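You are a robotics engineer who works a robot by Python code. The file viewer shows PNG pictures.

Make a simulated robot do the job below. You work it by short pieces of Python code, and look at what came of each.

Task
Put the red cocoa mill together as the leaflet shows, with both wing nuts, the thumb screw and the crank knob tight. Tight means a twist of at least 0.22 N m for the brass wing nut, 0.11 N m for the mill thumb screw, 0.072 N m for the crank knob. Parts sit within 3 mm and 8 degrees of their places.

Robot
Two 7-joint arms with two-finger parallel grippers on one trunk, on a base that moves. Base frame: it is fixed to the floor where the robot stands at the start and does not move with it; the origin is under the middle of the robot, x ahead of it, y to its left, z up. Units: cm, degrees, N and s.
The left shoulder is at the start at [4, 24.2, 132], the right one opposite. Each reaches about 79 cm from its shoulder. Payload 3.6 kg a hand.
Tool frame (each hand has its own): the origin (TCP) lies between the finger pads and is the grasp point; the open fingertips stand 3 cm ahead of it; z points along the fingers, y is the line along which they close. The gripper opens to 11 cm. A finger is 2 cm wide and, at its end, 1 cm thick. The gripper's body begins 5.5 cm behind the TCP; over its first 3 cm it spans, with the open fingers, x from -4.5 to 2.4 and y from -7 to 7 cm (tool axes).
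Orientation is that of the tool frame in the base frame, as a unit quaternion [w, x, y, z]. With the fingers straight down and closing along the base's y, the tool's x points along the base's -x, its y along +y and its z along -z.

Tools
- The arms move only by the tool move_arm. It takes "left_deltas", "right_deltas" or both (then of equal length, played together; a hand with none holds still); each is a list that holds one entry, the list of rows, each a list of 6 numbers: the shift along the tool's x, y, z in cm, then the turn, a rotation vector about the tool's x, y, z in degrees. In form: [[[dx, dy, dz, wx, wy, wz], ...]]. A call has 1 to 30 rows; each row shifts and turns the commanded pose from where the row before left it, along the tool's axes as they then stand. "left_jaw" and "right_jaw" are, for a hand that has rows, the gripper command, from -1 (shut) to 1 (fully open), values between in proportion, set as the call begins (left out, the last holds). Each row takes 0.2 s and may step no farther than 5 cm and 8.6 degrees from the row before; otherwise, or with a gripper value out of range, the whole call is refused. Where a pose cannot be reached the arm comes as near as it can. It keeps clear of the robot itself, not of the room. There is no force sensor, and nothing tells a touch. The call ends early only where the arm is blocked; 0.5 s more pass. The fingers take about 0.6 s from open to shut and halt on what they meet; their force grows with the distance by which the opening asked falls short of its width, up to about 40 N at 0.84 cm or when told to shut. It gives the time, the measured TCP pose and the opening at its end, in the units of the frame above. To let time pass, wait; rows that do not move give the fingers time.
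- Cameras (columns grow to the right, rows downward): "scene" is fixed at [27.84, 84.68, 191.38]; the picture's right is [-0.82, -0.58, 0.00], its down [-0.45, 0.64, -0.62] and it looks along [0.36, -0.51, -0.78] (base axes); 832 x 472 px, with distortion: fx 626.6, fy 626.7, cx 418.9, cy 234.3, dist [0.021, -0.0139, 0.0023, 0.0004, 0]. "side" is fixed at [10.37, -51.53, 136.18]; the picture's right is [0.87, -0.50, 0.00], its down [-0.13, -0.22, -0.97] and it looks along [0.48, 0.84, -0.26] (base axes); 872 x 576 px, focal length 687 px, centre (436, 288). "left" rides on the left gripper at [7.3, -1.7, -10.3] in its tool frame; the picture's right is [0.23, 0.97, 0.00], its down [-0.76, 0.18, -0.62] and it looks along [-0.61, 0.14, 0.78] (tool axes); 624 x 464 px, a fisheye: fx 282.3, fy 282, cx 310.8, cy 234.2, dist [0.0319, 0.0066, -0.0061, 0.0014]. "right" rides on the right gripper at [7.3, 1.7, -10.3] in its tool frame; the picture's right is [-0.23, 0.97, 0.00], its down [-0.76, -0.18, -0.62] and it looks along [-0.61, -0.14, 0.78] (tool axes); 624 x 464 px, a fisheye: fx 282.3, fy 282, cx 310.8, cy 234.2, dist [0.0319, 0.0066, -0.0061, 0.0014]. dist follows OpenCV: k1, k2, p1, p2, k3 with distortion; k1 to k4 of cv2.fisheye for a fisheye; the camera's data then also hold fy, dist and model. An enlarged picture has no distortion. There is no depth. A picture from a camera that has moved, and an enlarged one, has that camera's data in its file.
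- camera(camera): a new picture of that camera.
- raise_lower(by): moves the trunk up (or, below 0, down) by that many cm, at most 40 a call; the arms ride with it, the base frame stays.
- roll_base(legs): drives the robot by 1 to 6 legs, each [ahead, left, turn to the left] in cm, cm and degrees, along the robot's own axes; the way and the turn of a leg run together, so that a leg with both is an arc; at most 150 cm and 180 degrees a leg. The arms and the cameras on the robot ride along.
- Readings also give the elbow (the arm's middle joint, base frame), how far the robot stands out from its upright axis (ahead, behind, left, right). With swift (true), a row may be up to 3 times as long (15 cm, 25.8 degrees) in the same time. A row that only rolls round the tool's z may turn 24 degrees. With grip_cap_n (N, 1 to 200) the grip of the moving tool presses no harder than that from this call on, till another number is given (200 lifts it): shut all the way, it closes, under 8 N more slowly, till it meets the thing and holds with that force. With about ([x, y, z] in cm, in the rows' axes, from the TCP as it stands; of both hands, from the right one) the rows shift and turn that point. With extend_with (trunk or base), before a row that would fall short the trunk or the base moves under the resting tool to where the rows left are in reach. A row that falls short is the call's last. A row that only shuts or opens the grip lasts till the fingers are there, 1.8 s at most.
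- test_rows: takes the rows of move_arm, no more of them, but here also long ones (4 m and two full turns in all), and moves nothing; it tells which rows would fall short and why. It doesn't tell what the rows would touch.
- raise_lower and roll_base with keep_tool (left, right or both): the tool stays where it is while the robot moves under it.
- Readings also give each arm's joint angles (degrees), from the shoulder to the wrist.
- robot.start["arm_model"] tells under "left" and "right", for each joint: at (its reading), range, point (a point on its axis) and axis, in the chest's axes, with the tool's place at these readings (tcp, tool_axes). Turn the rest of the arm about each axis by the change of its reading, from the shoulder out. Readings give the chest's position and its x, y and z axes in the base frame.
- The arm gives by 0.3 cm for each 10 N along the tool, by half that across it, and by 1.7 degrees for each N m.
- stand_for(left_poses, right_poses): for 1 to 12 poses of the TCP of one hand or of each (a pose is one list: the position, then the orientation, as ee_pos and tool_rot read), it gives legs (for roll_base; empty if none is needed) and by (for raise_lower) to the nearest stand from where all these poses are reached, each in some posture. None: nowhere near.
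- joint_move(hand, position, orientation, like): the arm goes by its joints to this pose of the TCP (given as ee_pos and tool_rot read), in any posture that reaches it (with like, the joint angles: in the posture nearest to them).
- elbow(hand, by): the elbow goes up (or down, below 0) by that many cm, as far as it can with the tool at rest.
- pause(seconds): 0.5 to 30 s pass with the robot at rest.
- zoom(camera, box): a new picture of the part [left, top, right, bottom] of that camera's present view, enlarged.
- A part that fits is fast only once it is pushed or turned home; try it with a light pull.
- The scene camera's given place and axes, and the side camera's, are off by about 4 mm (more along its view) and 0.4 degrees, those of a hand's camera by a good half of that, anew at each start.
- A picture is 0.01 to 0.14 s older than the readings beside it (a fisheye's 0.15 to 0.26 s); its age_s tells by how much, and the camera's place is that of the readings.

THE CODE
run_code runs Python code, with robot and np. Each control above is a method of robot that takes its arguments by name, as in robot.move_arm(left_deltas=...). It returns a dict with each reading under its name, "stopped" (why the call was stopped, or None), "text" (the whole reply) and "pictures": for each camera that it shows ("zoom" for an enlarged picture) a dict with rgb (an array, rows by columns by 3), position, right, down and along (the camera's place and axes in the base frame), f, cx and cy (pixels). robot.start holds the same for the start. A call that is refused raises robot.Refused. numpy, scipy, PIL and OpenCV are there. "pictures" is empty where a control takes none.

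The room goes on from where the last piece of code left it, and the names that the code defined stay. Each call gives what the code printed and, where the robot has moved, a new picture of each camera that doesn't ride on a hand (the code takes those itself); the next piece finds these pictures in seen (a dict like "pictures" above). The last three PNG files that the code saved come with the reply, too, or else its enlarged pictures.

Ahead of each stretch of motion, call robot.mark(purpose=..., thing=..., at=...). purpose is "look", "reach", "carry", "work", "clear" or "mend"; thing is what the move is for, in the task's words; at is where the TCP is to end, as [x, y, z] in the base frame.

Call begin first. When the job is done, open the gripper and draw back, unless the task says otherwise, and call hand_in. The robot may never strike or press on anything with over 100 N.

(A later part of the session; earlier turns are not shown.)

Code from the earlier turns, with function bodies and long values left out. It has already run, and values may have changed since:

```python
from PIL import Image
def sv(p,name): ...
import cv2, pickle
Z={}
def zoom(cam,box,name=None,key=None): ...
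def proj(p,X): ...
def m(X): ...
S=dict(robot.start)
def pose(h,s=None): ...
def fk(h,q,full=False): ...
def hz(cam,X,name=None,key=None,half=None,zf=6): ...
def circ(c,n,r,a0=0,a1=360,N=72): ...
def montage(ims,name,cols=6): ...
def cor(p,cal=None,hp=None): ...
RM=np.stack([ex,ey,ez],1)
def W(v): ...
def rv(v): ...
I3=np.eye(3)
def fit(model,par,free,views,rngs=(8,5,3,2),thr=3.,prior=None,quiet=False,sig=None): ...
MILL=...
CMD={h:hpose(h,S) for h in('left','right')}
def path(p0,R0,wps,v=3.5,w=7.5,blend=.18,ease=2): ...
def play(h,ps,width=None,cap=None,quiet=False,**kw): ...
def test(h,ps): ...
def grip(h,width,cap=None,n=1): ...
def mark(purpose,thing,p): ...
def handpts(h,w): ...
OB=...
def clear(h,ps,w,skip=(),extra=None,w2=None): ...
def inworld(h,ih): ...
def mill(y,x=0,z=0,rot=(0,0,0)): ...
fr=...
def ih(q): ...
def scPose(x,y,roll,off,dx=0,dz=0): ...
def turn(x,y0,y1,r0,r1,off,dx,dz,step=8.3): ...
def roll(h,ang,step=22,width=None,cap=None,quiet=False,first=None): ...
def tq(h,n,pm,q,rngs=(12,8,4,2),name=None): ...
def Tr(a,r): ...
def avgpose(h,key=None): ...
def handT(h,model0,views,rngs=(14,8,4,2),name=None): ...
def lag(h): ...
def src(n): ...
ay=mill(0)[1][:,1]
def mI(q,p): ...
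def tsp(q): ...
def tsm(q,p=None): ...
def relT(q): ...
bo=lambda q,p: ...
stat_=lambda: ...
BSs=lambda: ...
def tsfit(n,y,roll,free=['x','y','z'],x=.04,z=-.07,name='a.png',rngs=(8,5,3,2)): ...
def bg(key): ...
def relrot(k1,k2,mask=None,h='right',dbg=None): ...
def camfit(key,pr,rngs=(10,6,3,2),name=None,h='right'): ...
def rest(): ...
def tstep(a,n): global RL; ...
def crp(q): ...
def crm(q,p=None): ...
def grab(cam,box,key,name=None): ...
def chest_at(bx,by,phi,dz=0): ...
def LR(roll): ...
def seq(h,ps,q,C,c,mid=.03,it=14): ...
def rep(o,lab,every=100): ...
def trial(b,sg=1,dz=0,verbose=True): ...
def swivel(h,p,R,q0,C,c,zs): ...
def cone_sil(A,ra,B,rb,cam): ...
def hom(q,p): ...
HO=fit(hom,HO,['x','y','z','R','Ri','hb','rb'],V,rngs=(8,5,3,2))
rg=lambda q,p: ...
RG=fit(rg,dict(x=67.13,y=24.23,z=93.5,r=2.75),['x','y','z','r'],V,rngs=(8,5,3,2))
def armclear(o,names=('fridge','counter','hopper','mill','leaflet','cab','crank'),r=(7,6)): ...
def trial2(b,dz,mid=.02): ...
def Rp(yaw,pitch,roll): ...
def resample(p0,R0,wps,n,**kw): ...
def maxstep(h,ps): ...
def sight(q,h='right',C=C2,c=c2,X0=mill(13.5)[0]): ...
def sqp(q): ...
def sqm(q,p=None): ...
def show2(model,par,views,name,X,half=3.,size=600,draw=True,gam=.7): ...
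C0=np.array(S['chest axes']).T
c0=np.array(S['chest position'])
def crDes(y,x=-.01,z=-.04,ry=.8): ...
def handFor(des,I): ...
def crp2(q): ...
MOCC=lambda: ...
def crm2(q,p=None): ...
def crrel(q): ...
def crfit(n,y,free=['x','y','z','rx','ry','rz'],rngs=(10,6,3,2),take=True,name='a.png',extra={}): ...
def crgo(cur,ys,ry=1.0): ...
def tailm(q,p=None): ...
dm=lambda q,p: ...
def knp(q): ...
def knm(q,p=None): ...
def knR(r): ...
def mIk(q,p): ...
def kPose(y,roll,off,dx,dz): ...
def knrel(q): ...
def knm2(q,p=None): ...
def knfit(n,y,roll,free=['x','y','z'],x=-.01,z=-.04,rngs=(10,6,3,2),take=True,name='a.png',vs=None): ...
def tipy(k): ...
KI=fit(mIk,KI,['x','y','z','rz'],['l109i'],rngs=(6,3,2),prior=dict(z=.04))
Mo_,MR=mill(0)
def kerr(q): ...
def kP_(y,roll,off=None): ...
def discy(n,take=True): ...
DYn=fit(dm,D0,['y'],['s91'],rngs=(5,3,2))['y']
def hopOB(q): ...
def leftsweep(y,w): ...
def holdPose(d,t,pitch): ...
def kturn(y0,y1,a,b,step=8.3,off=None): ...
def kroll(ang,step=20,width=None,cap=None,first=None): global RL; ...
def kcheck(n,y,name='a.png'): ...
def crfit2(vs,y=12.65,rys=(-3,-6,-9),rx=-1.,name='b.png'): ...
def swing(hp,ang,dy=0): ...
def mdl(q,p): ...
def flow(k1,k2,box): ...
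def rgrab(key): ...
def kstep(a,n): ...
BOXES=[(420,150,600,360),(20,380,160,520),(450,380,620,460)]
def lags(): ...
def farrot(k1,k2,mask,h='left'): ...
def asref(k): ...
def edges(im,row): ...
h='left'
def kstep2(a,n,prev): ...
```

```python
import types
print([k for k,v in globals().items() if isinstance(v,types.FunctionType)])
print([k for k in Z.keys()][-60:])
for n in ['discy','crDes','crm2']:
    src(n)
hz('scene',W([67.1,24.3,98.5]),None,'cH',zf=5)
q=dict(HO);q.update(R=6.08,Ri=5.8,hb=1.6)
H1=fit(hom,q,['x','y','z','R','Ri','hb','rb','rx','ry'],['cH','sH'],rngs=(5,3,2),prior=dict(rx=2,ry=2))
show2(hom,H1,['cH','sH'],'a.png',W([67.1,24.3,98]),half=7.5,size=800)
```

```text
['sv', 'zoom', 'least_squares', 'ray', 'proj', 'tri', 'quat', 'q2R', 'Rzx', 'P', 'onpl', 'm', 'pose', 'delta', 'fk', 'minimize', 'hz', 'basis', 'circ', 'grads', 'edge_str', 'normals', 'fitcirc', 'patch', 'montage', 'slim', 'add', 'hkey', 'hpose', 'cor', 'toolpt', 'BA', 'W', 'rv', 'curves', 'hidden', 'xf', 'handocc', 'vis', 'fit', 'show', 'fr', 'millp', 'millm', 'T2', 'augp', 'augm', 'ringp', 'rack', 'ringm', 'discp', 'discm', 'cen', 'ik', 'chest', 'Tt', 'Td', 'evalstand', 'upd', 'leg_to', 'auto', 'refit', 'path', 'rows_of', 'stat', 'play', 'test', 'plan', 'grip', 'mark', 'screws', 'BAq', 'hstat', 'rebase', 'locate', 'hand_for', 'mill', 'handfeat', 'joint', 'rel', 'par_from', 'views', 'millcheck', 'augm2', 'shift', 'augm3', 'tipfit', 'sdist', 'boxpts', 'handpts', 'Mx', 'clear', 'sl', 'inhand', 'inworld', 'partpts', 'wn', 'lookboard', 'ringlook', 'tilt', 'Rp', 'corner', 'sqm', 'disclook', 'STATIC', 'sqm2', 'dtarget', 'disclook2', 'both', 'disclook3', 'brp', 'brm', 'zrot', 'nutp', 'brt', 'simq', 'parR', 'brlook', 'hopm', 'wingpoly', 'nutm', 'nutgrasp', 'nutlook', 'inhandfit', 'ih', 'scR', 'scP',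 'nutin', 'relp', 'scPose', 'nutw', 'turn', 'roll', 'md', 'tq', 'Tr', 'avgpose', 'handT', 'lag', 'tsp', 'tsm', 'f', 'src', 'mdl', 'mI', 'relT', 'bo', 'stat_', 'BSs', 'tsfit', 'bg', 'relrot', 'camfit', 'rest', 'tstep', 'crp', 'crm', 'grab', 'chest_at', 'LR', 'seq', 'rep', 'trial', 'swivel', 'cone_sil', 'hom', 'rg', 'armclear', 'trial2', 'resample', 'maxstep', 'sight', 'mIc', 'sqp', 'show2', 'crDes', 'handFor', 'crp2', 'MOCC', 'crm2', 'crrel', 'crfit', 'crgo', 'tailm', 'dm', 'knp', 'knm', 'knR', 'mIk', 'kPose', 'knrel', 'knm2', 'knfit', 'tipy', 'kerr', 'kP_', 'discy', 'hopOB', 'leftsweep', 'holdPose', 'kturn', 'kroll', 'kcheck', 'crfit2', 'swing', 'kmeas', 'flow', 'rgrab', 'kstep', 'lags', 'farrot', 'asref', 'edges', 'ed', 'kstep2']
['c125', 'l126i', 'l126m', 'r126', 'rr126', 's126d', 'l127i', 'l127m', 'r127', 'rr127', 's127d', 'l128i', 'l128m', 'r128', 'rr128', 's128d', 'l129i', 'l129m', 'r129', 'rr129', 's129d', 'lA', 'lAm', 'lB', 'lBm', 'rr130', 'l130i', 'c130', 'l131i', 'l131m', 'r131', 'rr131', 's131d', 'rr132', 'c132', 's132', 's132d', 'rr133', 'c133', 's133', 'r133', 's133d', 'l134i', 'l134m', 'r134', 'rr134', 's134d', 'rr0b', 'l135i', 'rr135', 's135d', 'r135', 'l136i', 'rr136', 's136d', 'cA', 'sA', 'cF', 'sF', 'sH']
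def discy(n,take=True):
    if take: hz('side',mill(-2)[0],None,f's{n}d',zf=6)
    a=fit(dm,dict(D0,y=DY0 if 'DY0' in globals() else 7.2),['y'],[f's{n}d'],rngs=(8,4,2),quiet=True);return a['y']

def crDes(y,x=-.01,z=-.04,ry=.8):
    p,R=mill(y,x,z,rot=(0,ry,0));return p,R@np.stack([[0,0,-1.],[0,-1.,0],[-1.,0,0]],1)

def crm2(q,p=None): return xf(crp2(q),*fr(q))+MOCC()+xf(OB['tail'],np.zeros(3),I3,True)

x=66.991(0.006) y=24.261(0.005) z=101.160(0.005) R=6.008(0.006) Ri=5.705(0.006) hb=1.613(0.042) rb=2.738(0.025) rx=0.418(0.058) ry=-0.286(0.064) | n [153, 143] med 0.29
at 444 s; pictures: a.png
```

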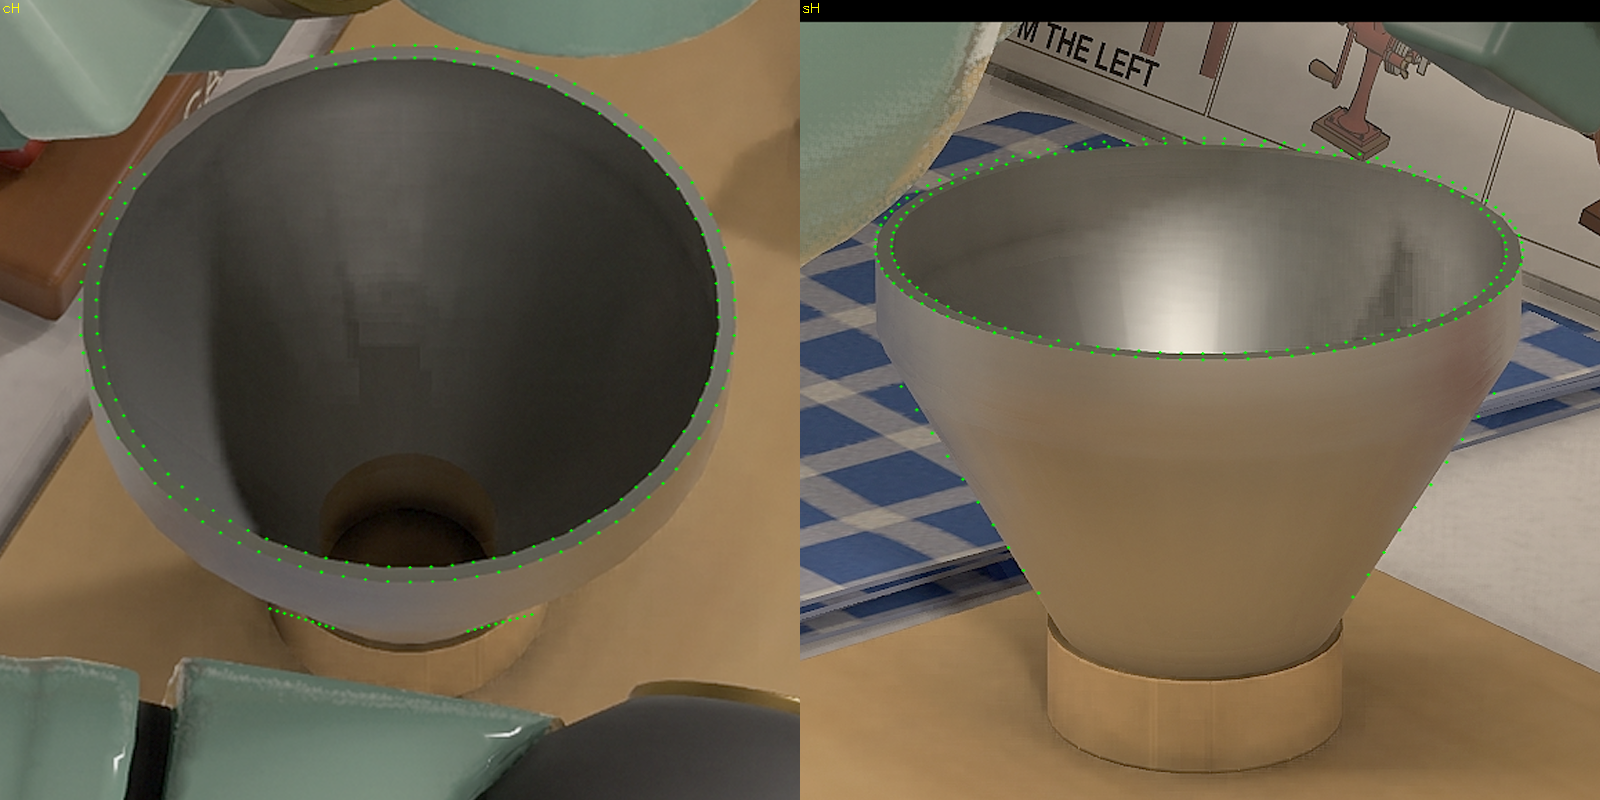

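```python
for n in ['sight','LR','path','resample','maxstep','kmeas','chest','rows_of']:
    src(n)
HO2=fit(hom,dict(H1,rx=0,ry=0,R=6.0,Ri=5.7,z=101.11),['x','y','z'],['cH','sH'],rngs=(3,2))
hz('scene',mill(13,0,-5)[0],None,'c140',zf=6);hz('side',mill(13,0,-5)[0],None,'s140',zf=6)
o=crfit2(['c140','s140'],rys=(2,-1,-4))
show2(crm2,o[1],['c140','s140'],'a.png',mill(13,0,-5)[0],half=8,size=800)
print(m(cor('cF')['position']),m(cor('sF')['position']))
print(C0,c0,S['chest position'])
```

```text
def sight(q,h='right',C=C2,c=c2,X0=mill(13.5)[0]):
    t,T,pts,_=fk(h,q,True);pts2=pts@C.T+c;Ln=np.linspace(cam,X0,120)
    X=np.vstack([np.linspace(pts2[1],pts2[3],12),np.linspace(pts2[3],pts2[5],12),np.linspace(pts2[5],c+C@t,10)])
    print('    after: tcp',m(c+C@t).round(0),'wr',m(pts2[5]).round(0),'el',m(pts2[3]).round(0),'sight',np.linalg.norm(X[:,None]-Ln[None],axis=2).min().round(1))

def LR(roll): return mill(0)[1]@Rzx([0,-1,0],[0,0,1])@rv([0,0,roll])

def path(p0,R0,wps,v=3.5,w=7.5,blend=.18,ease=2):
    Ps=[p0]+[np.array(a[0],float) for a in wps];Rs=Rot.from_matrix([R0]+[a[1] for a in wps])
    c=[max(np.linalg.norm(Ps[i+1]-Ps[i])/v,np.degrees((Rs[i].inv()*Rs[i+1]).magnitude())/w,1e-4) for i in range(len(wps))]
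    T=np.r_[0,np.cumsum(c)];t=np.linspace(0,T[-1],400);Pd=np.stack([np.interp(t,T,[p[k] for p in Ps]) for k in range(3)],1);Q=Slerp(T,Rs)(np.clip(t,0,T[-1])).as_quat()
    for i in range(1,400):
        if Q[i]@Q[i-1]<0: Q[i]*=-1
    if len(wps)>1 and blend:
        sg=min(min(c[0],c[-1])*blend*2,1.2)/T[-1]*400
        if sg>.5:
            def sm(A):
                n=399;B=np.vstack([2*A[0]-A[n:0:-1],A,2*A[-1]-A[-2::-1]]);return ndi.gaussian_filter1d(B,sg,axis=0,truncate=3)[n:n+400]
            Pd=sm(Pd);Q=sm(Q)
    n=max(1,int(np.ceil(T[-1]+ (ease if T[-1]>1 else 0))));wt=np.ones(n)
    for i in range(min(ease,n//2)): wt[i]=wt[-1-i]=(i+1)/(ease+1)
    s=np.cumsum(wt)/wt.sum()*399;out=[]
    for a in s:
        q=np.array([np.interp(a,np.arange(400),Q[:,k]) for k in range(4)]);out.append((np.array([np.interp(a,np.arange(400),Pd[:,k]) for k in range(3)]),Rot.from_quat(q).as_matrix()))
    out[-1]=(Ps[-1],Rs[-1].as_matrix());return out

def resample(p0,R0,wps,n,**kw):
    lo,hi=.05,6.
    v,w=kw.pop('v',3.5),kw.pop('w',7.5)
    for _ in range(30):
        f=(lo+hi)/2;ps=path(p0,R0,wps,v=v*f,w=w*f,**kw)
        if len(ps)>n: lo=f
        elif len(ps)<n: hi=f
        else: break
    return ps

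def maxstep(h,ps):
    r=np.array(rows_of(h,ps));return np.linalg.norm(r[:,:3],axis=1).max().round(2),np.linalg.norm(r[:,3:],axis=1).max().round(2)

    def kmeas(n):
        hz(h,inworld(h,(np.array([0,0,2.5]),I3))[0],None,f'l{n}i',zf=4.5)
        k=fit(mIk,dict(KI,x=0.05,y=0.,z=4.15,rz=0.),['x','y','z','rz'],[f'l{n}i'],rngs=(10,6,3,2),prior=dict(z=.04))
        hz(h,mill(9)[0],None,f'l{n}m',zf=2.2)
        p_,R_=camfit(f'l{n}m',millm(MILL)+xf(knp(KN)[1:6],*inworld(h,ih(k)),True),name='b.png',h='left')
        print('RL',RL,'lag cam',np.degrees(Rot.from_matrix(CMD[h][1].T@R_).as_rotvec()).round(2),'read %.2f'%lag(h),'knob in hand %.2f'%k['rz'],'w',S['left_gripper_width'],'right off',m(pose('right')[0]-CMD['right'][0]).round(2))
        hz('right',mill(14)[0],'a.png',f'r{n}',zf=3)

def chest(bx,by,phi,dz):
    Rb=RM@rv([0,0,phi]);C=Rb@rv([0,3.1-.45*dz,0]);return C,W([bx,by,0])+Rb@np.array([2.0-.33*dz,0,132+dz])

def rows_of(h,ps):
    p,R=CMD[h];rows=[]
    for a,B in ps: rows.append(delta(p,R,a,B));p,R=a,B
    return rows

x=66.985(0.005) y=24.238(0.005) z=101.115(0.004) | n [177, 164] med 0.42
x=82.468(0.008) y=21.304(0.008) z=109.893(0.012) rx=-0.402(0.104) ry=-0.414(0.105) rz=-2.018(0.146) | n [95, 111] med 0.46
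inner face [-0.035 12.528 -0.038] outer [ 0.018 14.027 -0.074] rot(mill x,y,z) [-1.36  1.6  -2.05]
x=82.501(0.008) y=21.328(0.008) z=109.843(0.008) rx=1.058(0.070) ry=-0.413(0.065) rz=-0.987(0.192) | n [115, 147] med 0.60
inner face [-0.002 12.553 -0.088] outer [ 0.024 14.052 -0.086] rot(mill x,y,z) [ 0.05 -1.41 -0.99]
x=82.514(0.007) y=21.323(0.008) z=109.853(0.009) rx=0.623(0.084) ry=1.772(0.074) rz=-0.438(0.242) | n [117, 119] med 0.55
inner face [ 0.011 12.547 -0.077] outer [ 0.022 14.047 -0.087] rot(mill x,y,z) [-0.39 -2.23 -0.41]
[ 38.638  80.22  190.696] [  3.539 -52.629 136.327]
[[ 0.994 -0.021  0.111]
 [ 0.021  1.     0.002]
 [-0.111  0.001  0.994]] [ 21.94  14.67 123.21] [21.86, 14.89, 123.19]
at 444 s; pictures: a.png
```

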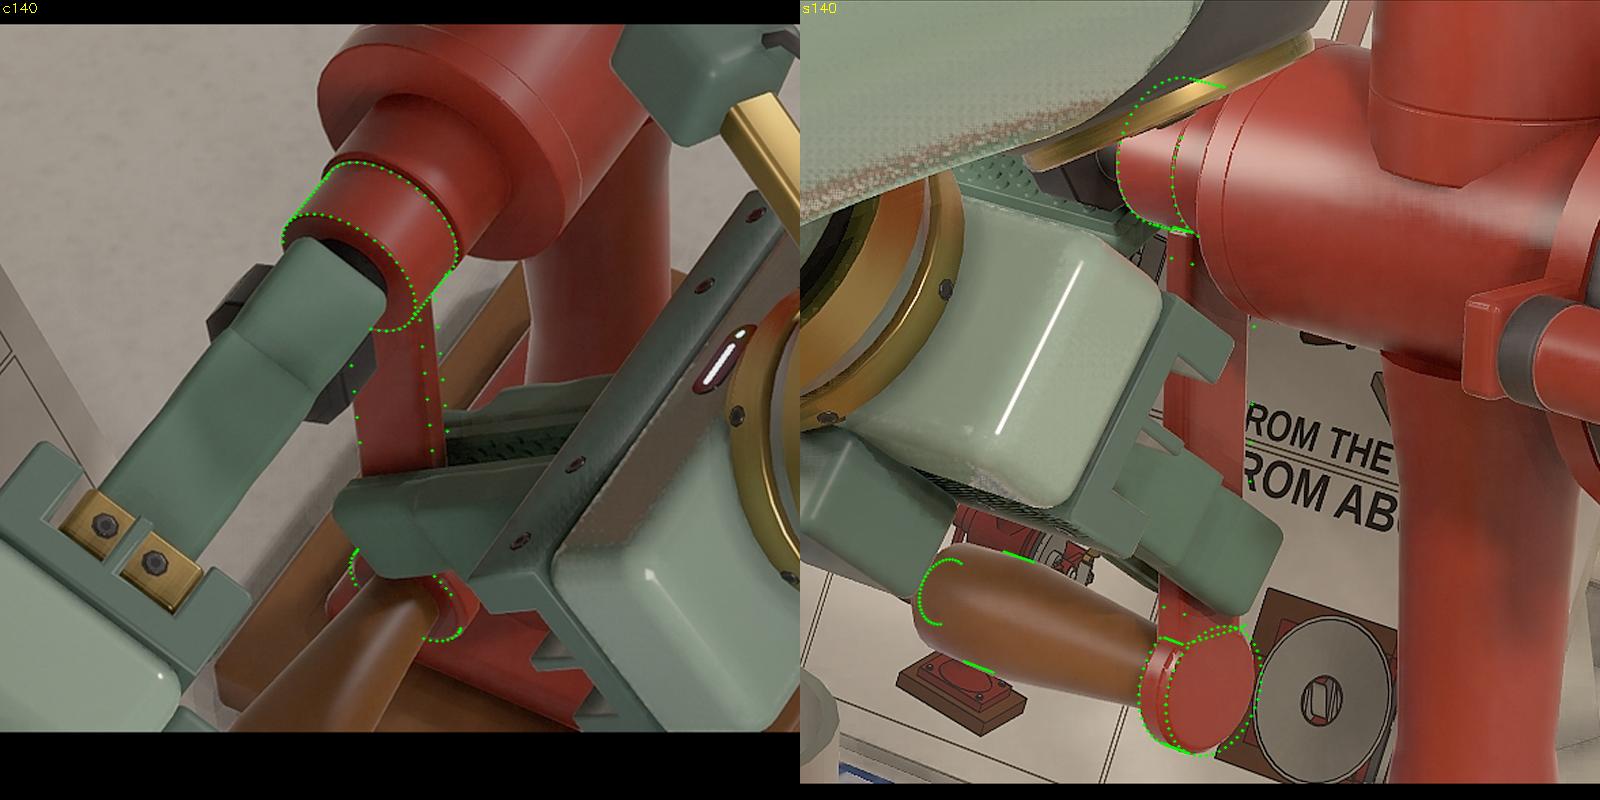

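```python
def jpts(h):
    t,T,pts,ax=fk(h,S[h+'_joint angles'],True);p,R=pose(h);D=R@T.T
    return (pts-t)@D.T+p,ax@D.T
ims=[]
for hh in('right','left'):
    P_,A_=jpts(hh);print(hh,m(P_[5]).round(1),(pose(hh)[1].T@(P_[5]-pose(hh)[0])).round(2),m(A_[5]).round(2),m(A_[4]).round(2))
    hz('scene',P_[5],None,'w'+hh[0],zf=4)
    def wm(q,p,P_=P_,A_=A_): return [('poly',circ(P_[5]+d*A_[5],A_[5],4.6,N=64)) for d in(-4.5,4.5)]+[('poly',circ(P_[5],p['along'],6,N=64))]
    p=cor('w'+hh[0]);im=(255*(p['rgb']/255.)**.7).astype(np.uint8).copy()
    for j,pr in enumerate(wm(0,p)):
        for a in proj(p,pr[1]): cv2.circle(im,(int(a[0]),int(a[1])),1,[(0,255,0),(255,255,0),(255,0,255)][j],-1)
    ims.append(im[:470,:830])
montage(ims,'a.png',2)
hz('right',CMD['right'][0],'b.png','r140',zf=1.6)
```

```text
right [ 65.1  21.6 114.2] [ -0.01  -0.   -19.  ] [-0.08  0.19 -0.98] [ 0.33  0.87 -0.37]
left [ 82.6  46.1 109.9] [  0.01  -0.01 -19.  ] [-0.8   0.5   0.34] [-0.92 -0.33 -0.2 ]
at 444 s; pictures: a.png, b.png
```

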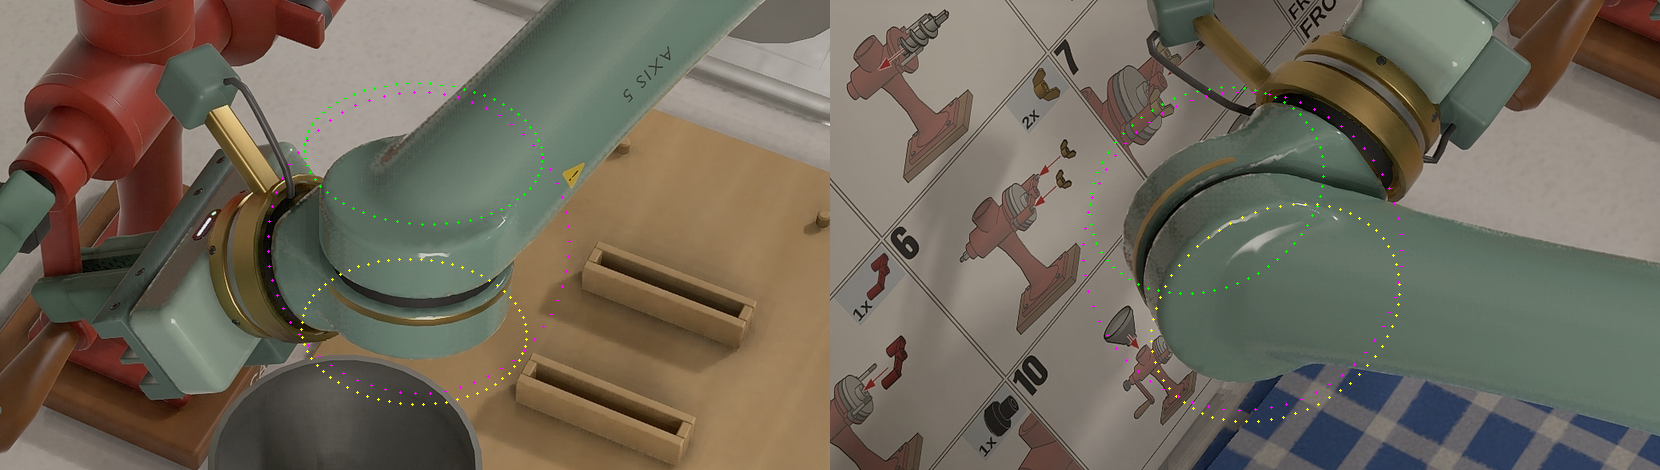

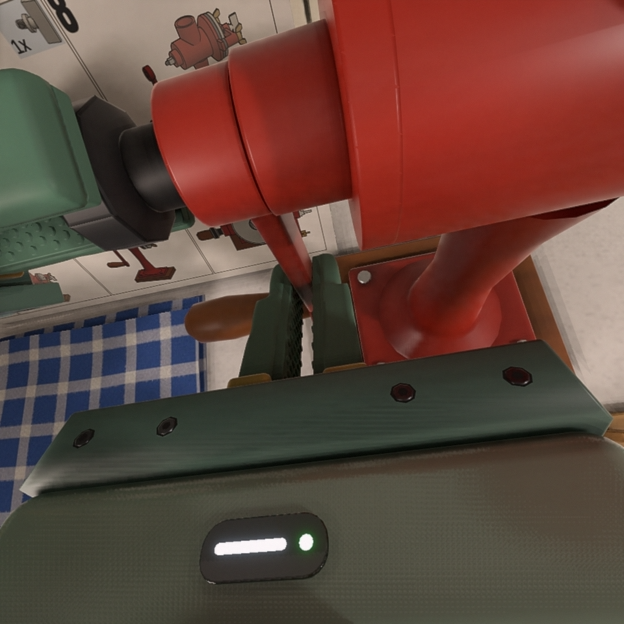

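```python
HO3=dict(HO2,x=66.97,y=24.26,z=101.11,R=6.0,Ri=5.7,hb=1.7,rb=2.74)
OB['hopper']=hopOB(HO3)
ez=np.array([0,0,1.])
def hgrasp(o,phi,sg,lam=21.3,s=2.6,gap=.97):
    u=RM@np.array([-np.cos(np.radians(phi)),-np.sin(np.radians(phi)),0]);l=np.radians(lam)
    z=-(np.sin(l)*u+np.cos(l)*ez);n=np.cos(l)*u-np.sin(l)*ez;y=sg*n
    return o+5.612*u+s*z+gap/2*n,np.stack([np.cross(y,z),y,z],1)
oH=fr(HO3)[0];oN=mill(MILL['ny'],0,MILL['nz']+7.4)[0];print(m(oN))
def cabd(o):
    w=np.array([m(a[2][5]) for a in o]);return (np.hypot(np.maximum(76-w[:,0],0),np.maximum(145-w[:,2],0))-5.5).min().round(1)
p0,R0=CMD['right'];q0=np.array(S['right_joint angles'],float)
for sg in(1,-1):
  for phi,phi2 in((0,0),(20,10),(35,15),(50,20)):
    g=hgrasp(oH,phi,sg);e=hgrasp(oN,phi2,sg)
    b=p0-6*R0[:,2]
    ps=path(p0,R0,[(b,R0),(g[0]-11*g[1][:,2],g[1]),g])
    o=seq('right',ps,q0,C0,c0,.03);print('sg',sg,phi,phi2,'cam dir',m(g[1][:,0]).round(2),len(ps));rep(o,'  reach')
    ps2=path(*g,[(g[0]+4*ez,g[1]),(e[0]+3*ez-RM@np.array([9,-5,0]),e[1]),(e[0]+2.5*ez,e[1]),e])
    o2=seq('right',ps2,o[-1][0],C0,c0,.03);rep(o2,'  carry');print('   cab',cabd(o2))
```

```text
[ 82.549  14.262 122.546]
sg 1 0 0 cam dir [-0. -1.  0.] 20
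  reach maxerr 0.00 end [  94.  -16. -101.   82. -141.   97.  156.] el [ 53.  -4. 121.] elymax -2 min [  94.  -20. -117.   64. -151.   73.   79.] max [ 113.  -16.  -94.   90. -134.  106.  157.]
  carry maxerr 0.00 end [ 117.   -9.  -95.   52. -118.  101.  114.] el [ 52.  -8. 133.] elymax -4 min [  96.  -16. -100.   50. -141.   98.  112.] max [ 122.   -9.  -89.   83. -118.  109.  156.]
   cab 2.4
sg 1 20 10 cam dir [ 0.34 -0.94  0.  ] 18
  reach maxerr 0.00 end [  95.   -9. -102.   90. -137.   87.  142.] el [ 54.  -8. 122.] elymax -3 min [  95.  -19. -117.   64. -151.   73.   79.] max [ 113.   -6.  -94.   99. -131.   97.  143.]
  carry maxerr 0.00 end [ 117.   -5.  -95.   56. -114.   97.  106.] el [ 52. -10. 134.] elymax -8 min [  97.   -9. -101.   55. -136.   88.  105.] max [ 122.   -5.  -90.   91. -113.  103.  142.]
   cab 2.3
sg 1 35 15 cam dir [ 0.57 -0.82  0.  ] 17
  reach maxerr 0.00 end [  95.   -4. -101.   92. -133.   80.  128.] el [ 54. -11. 122.] elymax -3 min [  95.  -19. -117.   64. -151.   73.   79.] max [ 113.    1.  -94.  102. -128.   90.  128.]
  carry maxerr 0.00 end [ 117.   -4.  -95.   57. -112.   95.  102.] el [ 52. -11. 134.] elymax -10 min [  97.   -5. -101.   56. -132.   80.  100.] max [ 122.   -2.  -90.   93. -111.  100.  128.]
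   cab 2.2
sg 1 50 20 cam dir [ 0.77 -0.64  0.  ] 16
  reach maxerr 0.00 end [  95.   -0. -101.   92. -126.   74.  110.] el [ 54. -13. 122.] elymax -3 min [  95.  -19. -117.   64. -151.   73.   79.] max [ 112.    6.  -94.  102. -122.   84.  110.]
  carry maxerr 0.00 end [ 117.   -2.  -95.   58. -110.   94.   97.] el [ 52. -11. 134.] elymax -11 min [  96.   -3. -100.   57. -125.   74.   95.] max [ 122.    1.  -91.   93. -109.   98.  114.]
   cab 1.9
sg -1 0 0 cam dir [0. 1. 0.] 20
  reach maxerr 0.00 end [ 109.  -21. -115.   82. -117.   77.  -12.] el [ 52.  -2. 128.] elymax -2 min [ 103.  -21. -117.   64. -151.   72.  -12.] max [ 125.  -14. -107.   92. -108.   81.   81.]
  carry maxerr 0.00 end [ 121.  -10. -104.   52. -105.   95.  -64.] el [ 51.  -7. 135.] elymax -2 min [ 110.  -20. -113.   50. -117.   79.  -66.] max [ 130.  -10. -100.   83. -104.   98.  -13.]
   cab 2.4
sg -1 20 10 cam dir [-0.34  0.94  0.  ] 22
  reach maxerr 0.00 end [ 112.  -15. -117.   90. -114.   64.  -24.] el [ 53.  -5. 130.] elymax -3 min [ 103.  -19. -117.   64. -151.   61.  -24.] max [ 128.   -8. -110.  101. -104.   78.   81.]
  carry maxerr 0.00 end [ 122.   -6. -105.   56. -100.   90.  -72.] el [ 51.  -9. 136.] elymax -6 min [ 113.  -14. -116.   55. -114.   66.  -73.] max [ 131.   -6. -102.   91.  -97.   92.  -26.]
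   cab 2.3
sg -1 35 15 cam dir [-0.57  0.82  0.  ] 24
  reach maxerr 0.00 end [ 114.  -11. -119.   92. -109.   55.  -39.] el [ 53.  -7. 131.] elymax -3 min [ 103.  -19. -119.   64. -151.   50.  -39.] max [ 129.   -3. -114.  104.  -99.   78.   82.]
  carry maxerr 0.00 end [ 123.   -5. -107.   57.  -96.   87.  -76.] el [ 51. -10. 136.] elymax -8 min [ 114.  -10. -118.   56. -108.   57.  -78.] max [ 132.   -5. -104.   93.  -93.   89.  -40.]
   cab 2.2
sg -1 50 20 cam dir [-0.77  0.64 -0.  ] 25
  reach maxerr 0.00 end [ 114.   -8. -121.   92. -100.   47.  -59.] el [ 53.  -9. 131.] elymax -3 min [ 103.  -19. -122.   64. -151.   37.  -61.] max [ 130.    1. -117.  105.  -90.   77.   82.]
  carry maxerr 0.00 end [ 124.   -4. -108.   58.  -92.   84.  -81.] el [ 51. -11. 137.] elymax -10 min [ 114.   -7. -120.   57. -100.   49.  -83.] max [ 134.   -3. -106.   93.  -88.   86.  -60.]
   cab 1.9
at 444 s; pictures: none, as the robot has not moved
```

```python
pl,Rl=CMD['left'];ql=np.array(S['left_joint angles'],float);camC=cor('cF')['position']
def sightd(pts,tcp,X0):
    Ln=np.linspace(camC,X0,200);X=np.vstack([np.linspace(pts[1],pts[3],12),np.linspace(pts[3],pts[5],12),np.linspace(pts[5],tcp,10)])
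    return np.linalg.norm(X[:,None]-Ln[None],axis=2).min().round(1)
for tgt,yaw in(((78,38,111),0),((74,42,112),15),((72,44,113),30),((72,46,113),45),((70,46,116),45)):
    R1=RM@rv([0,0,yaw])@RM.T@Rl
    ps=path(pl,Rl,[(pl+5.5*ay,Rl),(W(tgt),R1)],v=3)
    o=seq('left',ps,ql,C0,c0,.03);print(tgt,yaw,len(ps));rep(o,'  left');armclear(o);clear('left',ps,4.6,skip=('left',))
    print('   wrist',m(o[-1][2][5]).round(0),'sight hopper',sightd(o[-1][2],ps[-1][0],oH),'neck',sightd(o[-1][2],ps[-1][0],oN-7*ez))
```

```text
(78, 38, 111) 0 7
  left maxerr 0.00 end [  52.   24.   17.   57.  156. -143. -134.] el [ 52.  46. 105.] elymax 46 min [  52.    7.   17.   46.  130. -146. -142.] max [  61.   24.   28.   57.  156. -141. -134.]
    arm clear {'hopper': 6.0, 'leaflet': 6.6}
clearance {'mill': (3.22, 0), 'auger': (1.96, 0), 'tail': (1.99, 0), 'crank': (1.67, 0)} of 7
   wrist [ 78.  57. 111.] sight hopper 16.1 neck 20.9
(74, 42, 112) 15 9
  left maxerr 0.00 end [  38.   22.   31.   82.  146. -131. -131.] el [ 46.  47. 100.] elymax 47 min [  38.    7.   25.   48.  130. -144. -142.] max [  61.   22.   31.   82.  146. -131. -131.]
    arm clear {'fridge': 6.2, 'counter': 3.1, 'hopper': 6.1, 'leaflet': 6.6}
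clearance {'mill': (3.24, 0), 'auger': (1.96, 0), 'tail': (2.0, 0), 'crank': (1.68, 0)} of 9
   wrist [ 69.  60. 112.] sight hopper 14.9 neck 23.2
(72, 44, 113) 30 10
  left maxerr 0.00 end [  32.   16.   41.   99.  133. -123. -128.] el [44. 44. 97.] elymax 44 min [  32.    7.   26.   48.  130. -143. -142.] max [  61.   16.   41.   99.  139. -123. -128.]
    arm clear {'fridge': 6.1, 'counter': 0.7, 'hopper': 6.1, 'leaflet': 6.6}
clearance {'mill': (3.24, 0), 'auger': (1.96, 0), 'tail': (2.0, 0), 'crank': (1.69, 0)} of 10
   wrist [ 62.  60. 113.] sight hopper 14.6 neck 24.2
(72, 46, 113) 45 10
  left maxerr 0.00 end [  32.    9.   48.  108.  118. -118. -128.] el [44. 41. 96.] elymax 41 min [  32.    7.   27.   47.  118. -143. -142.] max [  61.   13.   48.  108.  136. -118. -128.]
    arm clear {'fridge': 7.1, 'counter': -0.3, 'hopper': 6.1, 'leaflet': 6.6}
clearance {'mill': (3.29, 0), 'auger': (1.98, 0), 'tail': (2.02, 0), 'crank': (1.73, 0)} of 10
   wrist [ 59.  59. 113.] sight hopper 16.0 neck 25.6
(70, 46, 116) 45 11
  left maxerr 0.00 end [  30.   13.   47.  114.  120. -116. -122.] el [43. 43. 96.] elymax 43 min [  30.    7.   26.   48.  120. -143. -142.] max [  61.   13.   47.  114.  137. -116. -122.]
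    arm clear {'fridge': 7.1, 'counter': -0.0, 'hopper': 6.1, 'leaflet': 6.6}
clearance {'mill': (3.26, 0), 'auger': (1.97, 0), 'tail': (2.01, 0), 'crank': (1.7, 0)} of 11
   wrist [ 57.  59. 116.] sight hopper 14.0 neck 23.7
at 444 s; pictures: none, as the robot has not moved
```

```python
grab('left',[210,20,470,200],'lA');lagA=lag('left')
tgtL=W([80.5,38.5,112.5])
mark('clear','crank knob',tgtL)
grip('left',4.6,n=1);play('left',[CMD['left']]*1)
grab('left',[210,20,470,200],'lB')
print('lag before %.2f after %.2f'%(lagA,lag('left')))
msk=np.full(Z['lA']['rgb'].shape[:2],255,np.uint8)
print(farrot('lA','lB',msk))
hz('scene',mill(14)[0],None,'c141',zf=6);hz('right',mill(15)[0],None,'r141',zf=3)
montage([cv2.resize(Z[k]['rgb'],(600,int(600*Z[k]['rgb'].shape[0]/Z[k]['rgb'].shape[1])))[:340] for k in('lA','lB','c141')],'a.png',3)
sv(Z['r141'],'b.png')
```

```text
left t 444.2 tcp [ 82.54  27.14 109.91] read-cmd [ 0.07  0.14 -0.05] rot(tool) [ 0.04 -0.06  0.06] w 4.56 q [60.3, 5.4, 28.9, 51.2, 128.5, -141.2, -141.8] el [ 55.  37. 107.] cz 123.19
left t 444.5 tcp [ 82.54  27.13 109.9 ] read-cmd [ 0.07  0.13 -0.06] rot(tool) [0.15 0.08 0.24] w 4.56 q [60.3, 5.4, 28.9, 51.3, 128.5, -141.2, -141.9] el [ 55.  37. 107.] cz 123.19
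lag before -1.30 after 0.24
(array([ 0.119, -0.088,  1.526]), 396, np.float64(0.24))
at 445 s; pictures: scene, side, a.png, b.png
```

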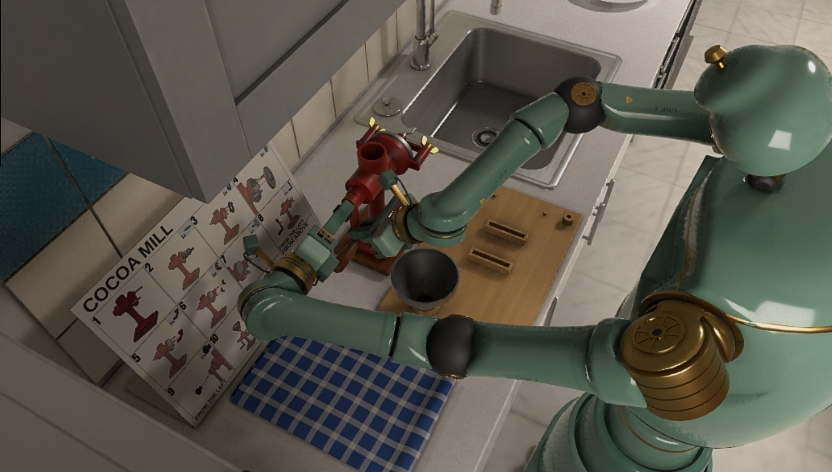

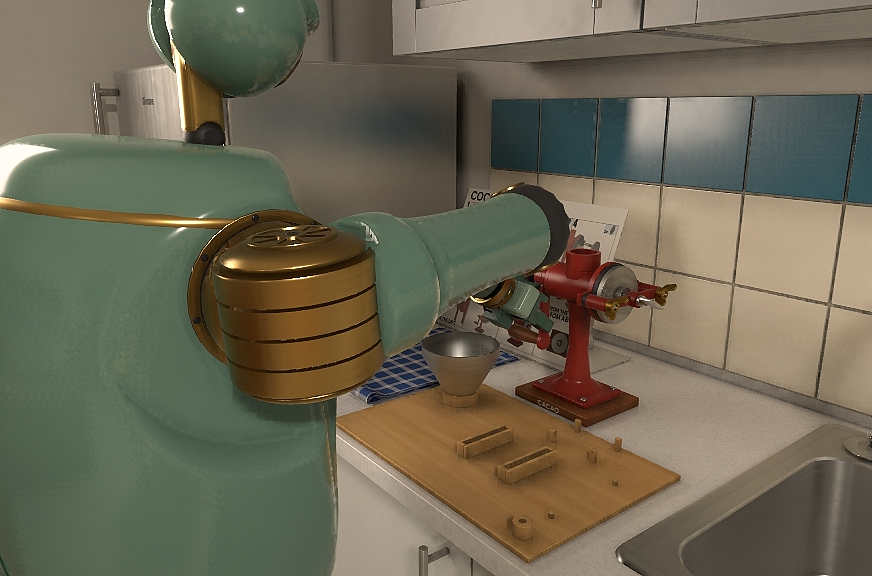

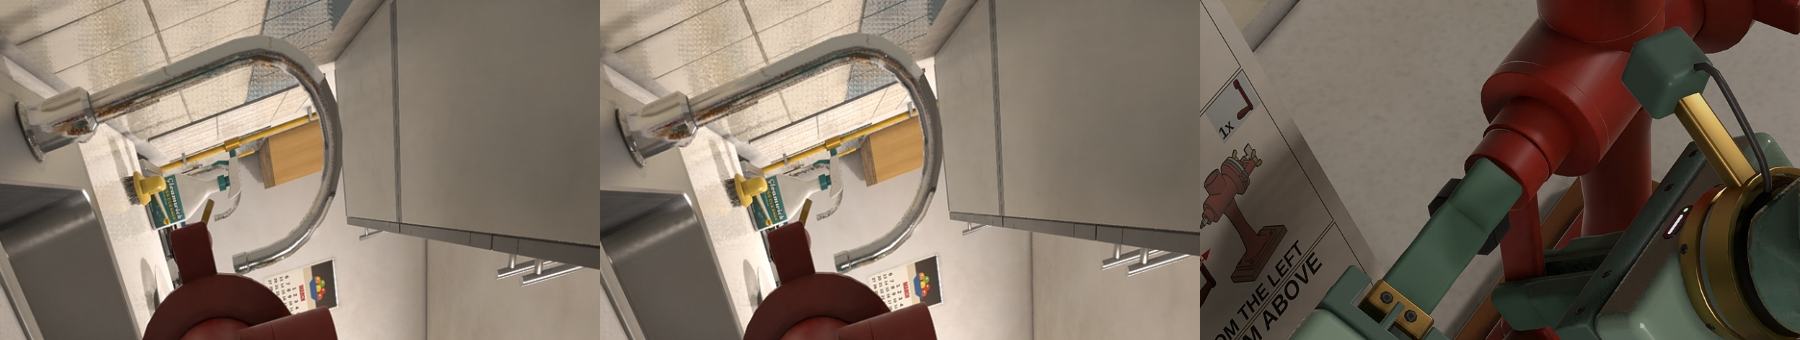

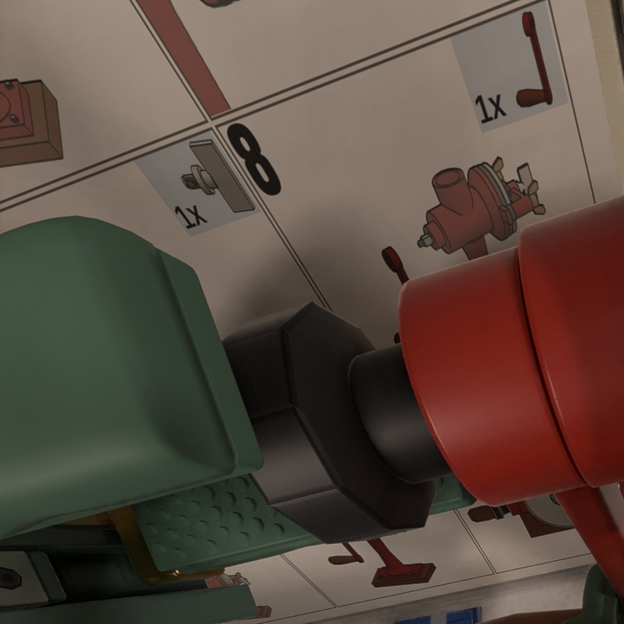

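```python
pl,Rl=CMD['left']
ps=path(pl,Rl,[(pl+5.5*ay,Rl),(tgtL,Rl)],v=3)
o=seq('left',ps,np.array(S['left_joint angles'],float),C0,c0,.03);rep(o,'left');armclear(o);clear('left',ps,4.6,skip=('left',))
play('left',ps)
OB.pop('left')
hz('scene',mill(13,0,-5)[0],None,'c142',zf=6);hz('side',mill(13,0,-5)[0],None,'s142',zf=6)
o=crfit2(['c142','s142'],rys=(4,2,0))
show2(crm2,o[1],['c142','s142'],'a.png',mill(13,0,-5)[0],half=8,size=800)
print('disc',discy(142)-DYn)
```

```text
left maxerr 0.00 end [  61.   24.   17.   45.  154. -147. -136.] el [ 54.  46. 109.] elymax 46 min [  61.    7.   17.   44.  130. -147. -142.] max [  62.   24.   28.   49.  154. -141. -136.]
    arm clear {'hopper': 6.0, 'leaflet': 6.6}
clearance {'mill': (3.21, 0), 'auger': (1.95, 0), 'tail': (1.99, 0), 'crank': (1.66, 0)} of 7
left t 446.4 tcp [ 80.59  38.65 112.54] read-cmd [0.09 0.15 0.04] rot(tool) [0.15 0.08 0.24] w 4.56 q [60.8, 23.5, 17.8, 45.6, 153.7, -147.5, -135.1] el [ 54.  46. 109.] cz 123.15
x=82.477(0.009) y=21.246(0.009) z=109.816(0.010) rx=-0.186(0.089) ry=-0.429(0.112) rz=-2.027(0.231) | n [91, 99] med 0.46
inner face [-0.026 12.471 -0.115] outer [ 0.027 13.969 -0.146] rot(mill x,y,z) [-1.11  3.59 -2.07]
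x=82.461(0.007) y=21.361(0.008) z=109.909(0.009) rx=1.154(0.072) ry=-1.875(0.063) rz=-0.247(0.141) | n [113, 153] med 0.58
inner face [-0.042 12.586 -0.022] outer [-0.035 14.086 -0.018] rot(mill x,y,z) [ 0.15  0.12 -0.26]
x=82.487(0.008) y=21.328(0.010) z=109.847(0.008) rx=1.014(0.074) ry=-0.431(0.064) rz=-0.431(0.205) | n [118, 142] med 0.59
inner face [-0.016 12.553 -0.084] outer [-0.005 14.052 -0.084] rot(mill x,y,z) [ 0.01 -0.43 -0.43]
disc 0.010130761023614987
at 446 s; pictures: scene, side, a.png
```

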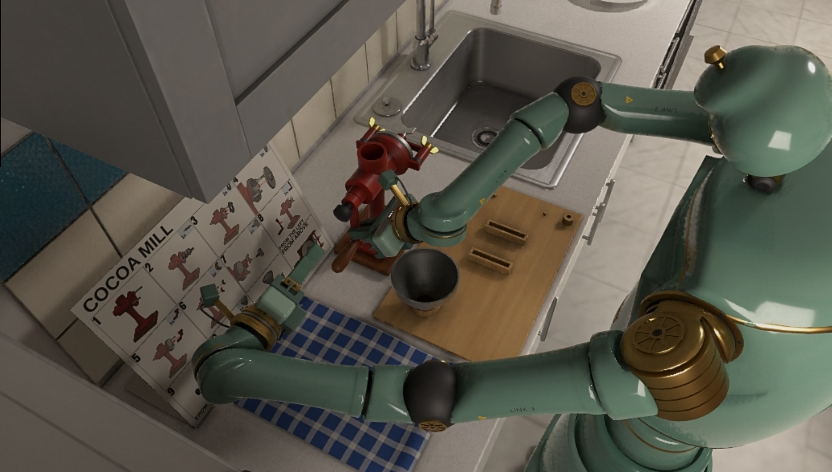

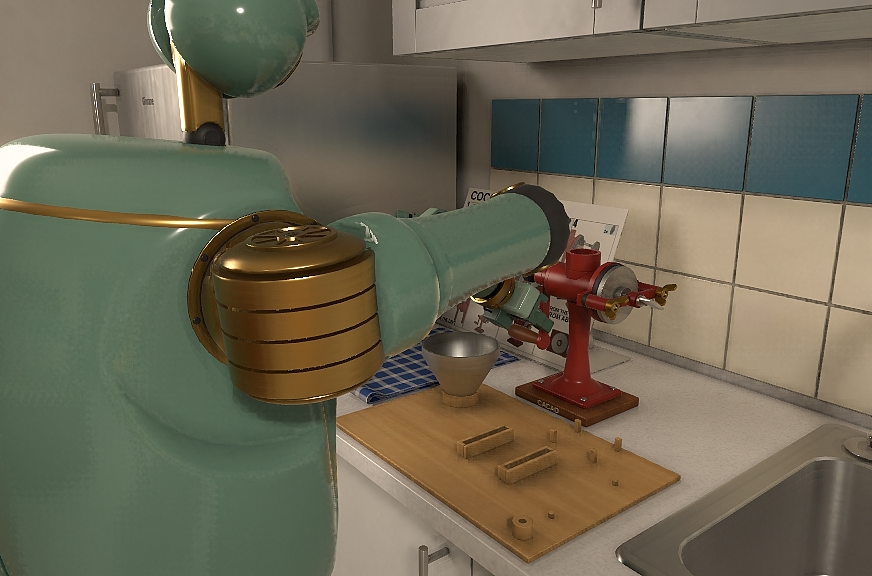

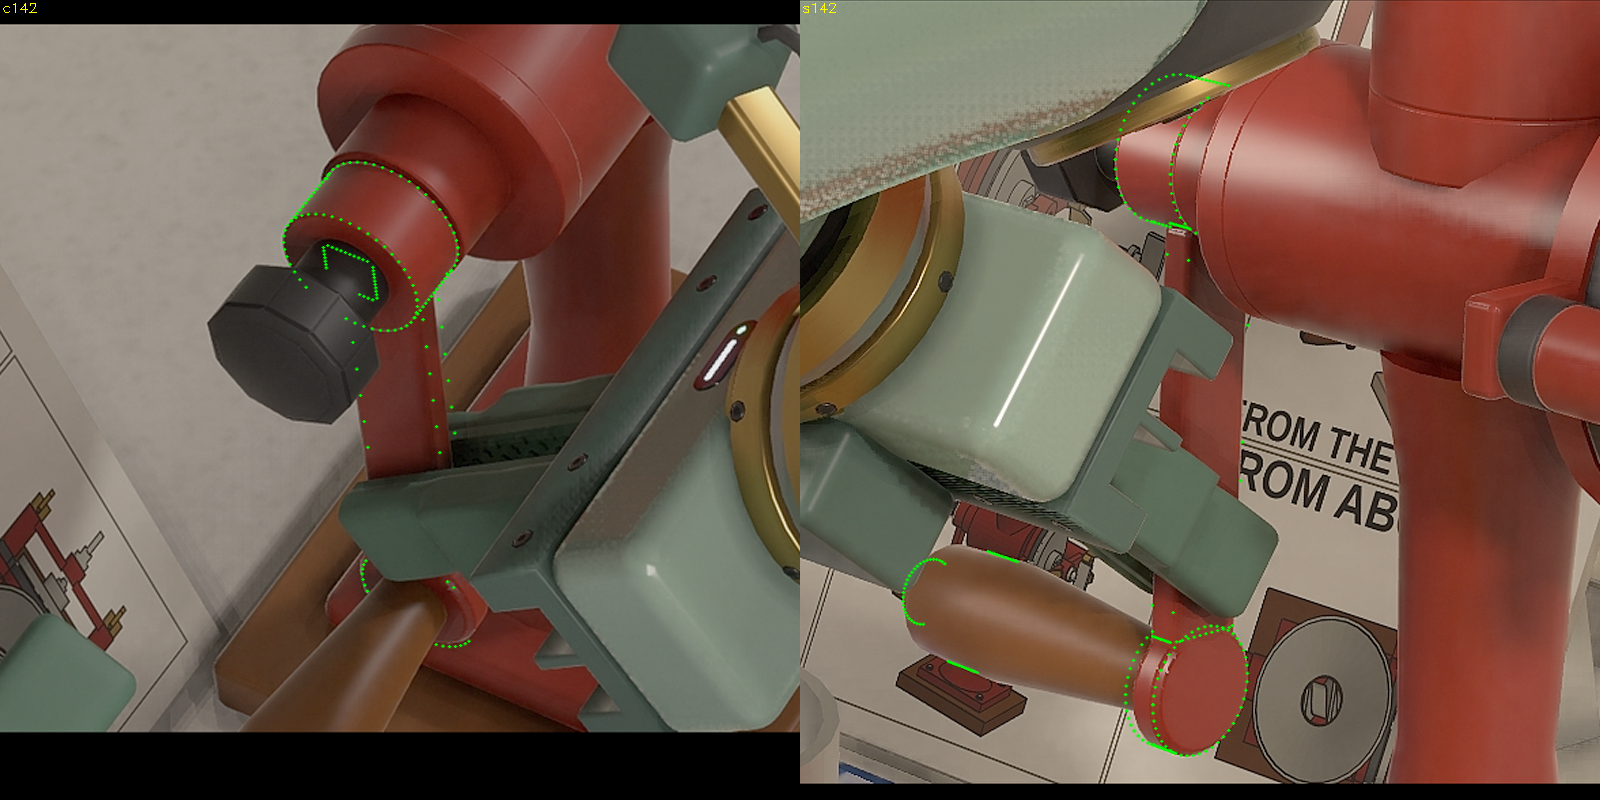

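```python
h='right'
OB['knob']=[('cyl',mill(14)[0],mill(16.9)[0],1.9)]
OB['crank']=[('cyl',mill(12.5)[0],mill(14.1)[0],1.6),('box',mill(13.0,0,-5.5)[0],(.95,.4,5.5),MR),('cyl',mill(12.5,0,-11)[0],mill(13.6,0,-11)[0],1.45),('cyl',mill(13.6,0,-11)[0],mill(20.7,0,-11)[0],1.35)]
GH=hgrasp(oH,35,1)
sw=[swing(CMD[h],a) for a in(1.5,3.)]
p0,R0=sw[-1];q0=np.array(S['right_joint angles'],float)
b=p0-6.5*R0[:,2]+1*ez
pre=GH[0]-8.5*GH[1][:,2]
mid=(b+pre)/2+2.5*ez
psR=path(p0,R0,[(b,R0),(pre,GH[1]),GH],v=2.8,w=7.5,blend=.15)
print(m(b),m(pre),m(GH[0]),len(psR))
o=seq(h,sw+psR,q0,C0,c0,.03);rep(o,'reach');armclear(o)
print(np.array([a[0] for a in o]).round(0))
keep=CMD[h];CMD[h]=sw[-1]
clear(h,psR[:-6],3.);clear(h,psR,3.,skip=('hopper',))
# true shell distance
def shell(X,o_):
    d=X-o_;r=np.hypot(d[:,0],d[:,1]);dp=-d[:,2]
    pr=np.vstack([np.linspace([5.85,0],[5.85,1.7],18),np.linspace([5.85,1.7],[2.45,7.6],60)])
    return np.hypot(r[:,None]-pr[None,:,0],dp[:,None]-pr[None,:,1]).min(1)-.15
print([round(float(shell(a+handpts(h,3.)@B.T,oH).min()),1) for a,B in psR])
CMD[h]=keep
test(h,sw+psR)
```

```text
[ 74.997  21.501 108.453] [ 60.247  19.553 106.431] [62.776 21.324 98.511] 17
reach maxerr 0.00 end [  95.   -4. -102.   92. -133.   79.  128.] el [ 54. -11. 122.] elymax -3 min [  95.  -19. -116.   60. -149.   71.   75.] max [ 114.   -1.  -96.  100. -129.   88.  128.]
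    arm clear {'hopper': 7.2}
[[ 102.  -19. -116.   61. -149.   72.   76.]
 [ 102.  -19. -116.   60. -147.   71.   75.]
 [ 104.  -19. -116.   63. -146.   72.   76.]
 [ 107.  -18. -116.   68. -146.   74.   77.]
 [ 111.  -17. -115.   74. -145.   78.   79.]
 [ 113.  -16. -113.   78. -143.   80.   82.]
 [ 114.  -15. -111.   81. -140.   82.   85.]
 [ 114.  -13. -109.   83. -138.   84.   89.]
 [ 113.  -12. -107.   85. -136.   86.   94.]
 [ 112.  -10. -105.   87. -134.   87.   99.]
 [ 111.   -8. -103.   90. -132.   88.  104.]
 [ 110.   -6. -101.   93. -131.   88.  110.]
 [ 108.   -4.  -99.   96. -130.   88.  116.]
 [ 106.   -2.  -97.   99. -129.   88.  121.]
 [ 103.   -1.  -96.  100. -129.   87.  126.]
 [ 101.   -1.  -97.   99. -130.   85.  128.]
 [  98.   -2.  -99.   96. -132.   82.  128.]
 [  96.   -3. -101.   93. -132.   80.  128.]
 [  95.   -4. -102.   92. -133.   79.  128.]]
clearance {'mill': (2.31, 1), 'hopper': (1.99, 10), 'crank': (0.85, 1), 'knob': (3.2, 1)} of 11
clearance {'board': (3.02, 16), 'mill': (2.31, 1), 'crank': (0.85, 1), 'knob': (3.2, 1)} of 17
[3.5, 4.8, 5.5, 5.3, 4.5, 3.7, 3.0, 2.6, 2.3, 1.9, 2.0, 2.2, 2.1, 1.0, 0.9, 0.9, 0.9]
19 rows: every row is in reach
at 446 s; pictures: scene, side
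```

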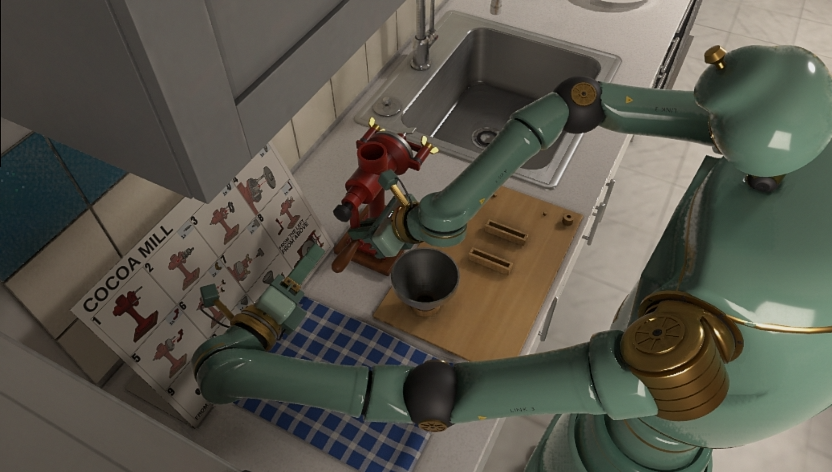

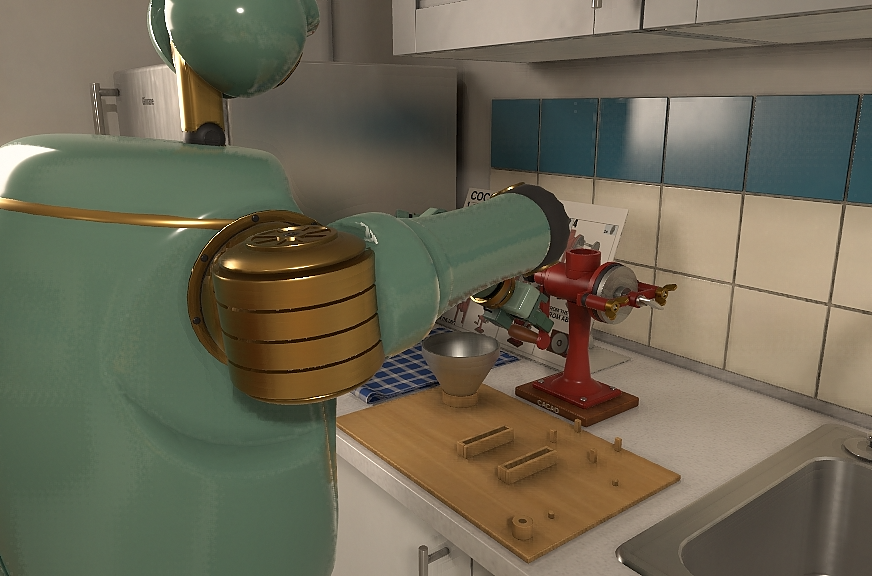

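```python
hz('side',mill(-2)[0],None,'s143d',zf=6)
mark('work','crank',sw[-1][0])
play(h,sw)
mark('clear','crank',sw[-1][0])
grip(h,3.,n=1)
p0,R0=CMD[h]
b=p0-6.5*R0[:,2]+1.6*ez;pre=GH[0]-9.5*GH[1][:,2]
psR=path(p0,R0,[(b,R0),(pre,GH[1]),GH],v=2.6,w=7.5,blend=.15)
print([round(float(shell(a+handpts(h,3.)@B.T,oH).min()),1) for a,B in psR]);clear(h,psR,3.,skip=('hopper',))
if S['right_gripper_width']>2.6:
    mark('reach','hopper',GH[0])
    play(h,psR+[GH])
    hz('right',GH[0],None,'r144',zf=1.8);hz('scene',oH-2*ez,None,'c144',zf=5);hz('side',oH-3*ez,None,'s144',zf=5)
    show2(hom,HO3,['r144','c144','s144'],'a.png',GH[0]+ez,half=7.,size=640)
```

```text
right t 447.4 tcp [ 80.16  21.72 103.35] read-cmd [ 0.08  0.21 -0.05] rot(tool) [ 0.13 -0.47 -0.3 ] w 0.76 q [101.5, -18.4, -114.3, 60.9, -147.8, 72.1, 73.0] el [ 53.  -3. 125.] cz 123.15
right t 448.0 tcp [ 80.11  21.54 103.39] read-cmd [ 0.04  0.02 -0.01] rot(tool) [ 0.22 -0.04 -0.02] w 3.07 q [101.5, -18.4, -114.4, 61.3, -148.3, 72.2, 73.7] el [ 53.  -3. 125.] cz 123.15
[3.5, 4.8, 5.7, 5.9, 5.3, 4.6, 3.9, 3.4, 3.1, 2.9, 2.8, 3.0, 3.1, 2.0, 1.0, 0.9, 0.9, 0.9]
clearance {'board': (3.02, 17), 'mill': (2.1, 2), 'crank': (0.85, 1), 'knob': (2.97, 2)} of 18
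right t 452.3 tcp [62.68 21.39 98.42] read-cmd [-0.1   0.06 -0.09] rot(tool) [-0.04 -0.11 -0.24] w 3.07 q [89.3, -2.7, -95.0, 92.7, -141.0, 87.7, 122.3] el [ 54. -11. 119.] cz 123.15
at 452 s; pictures: scene, side, a.png
```

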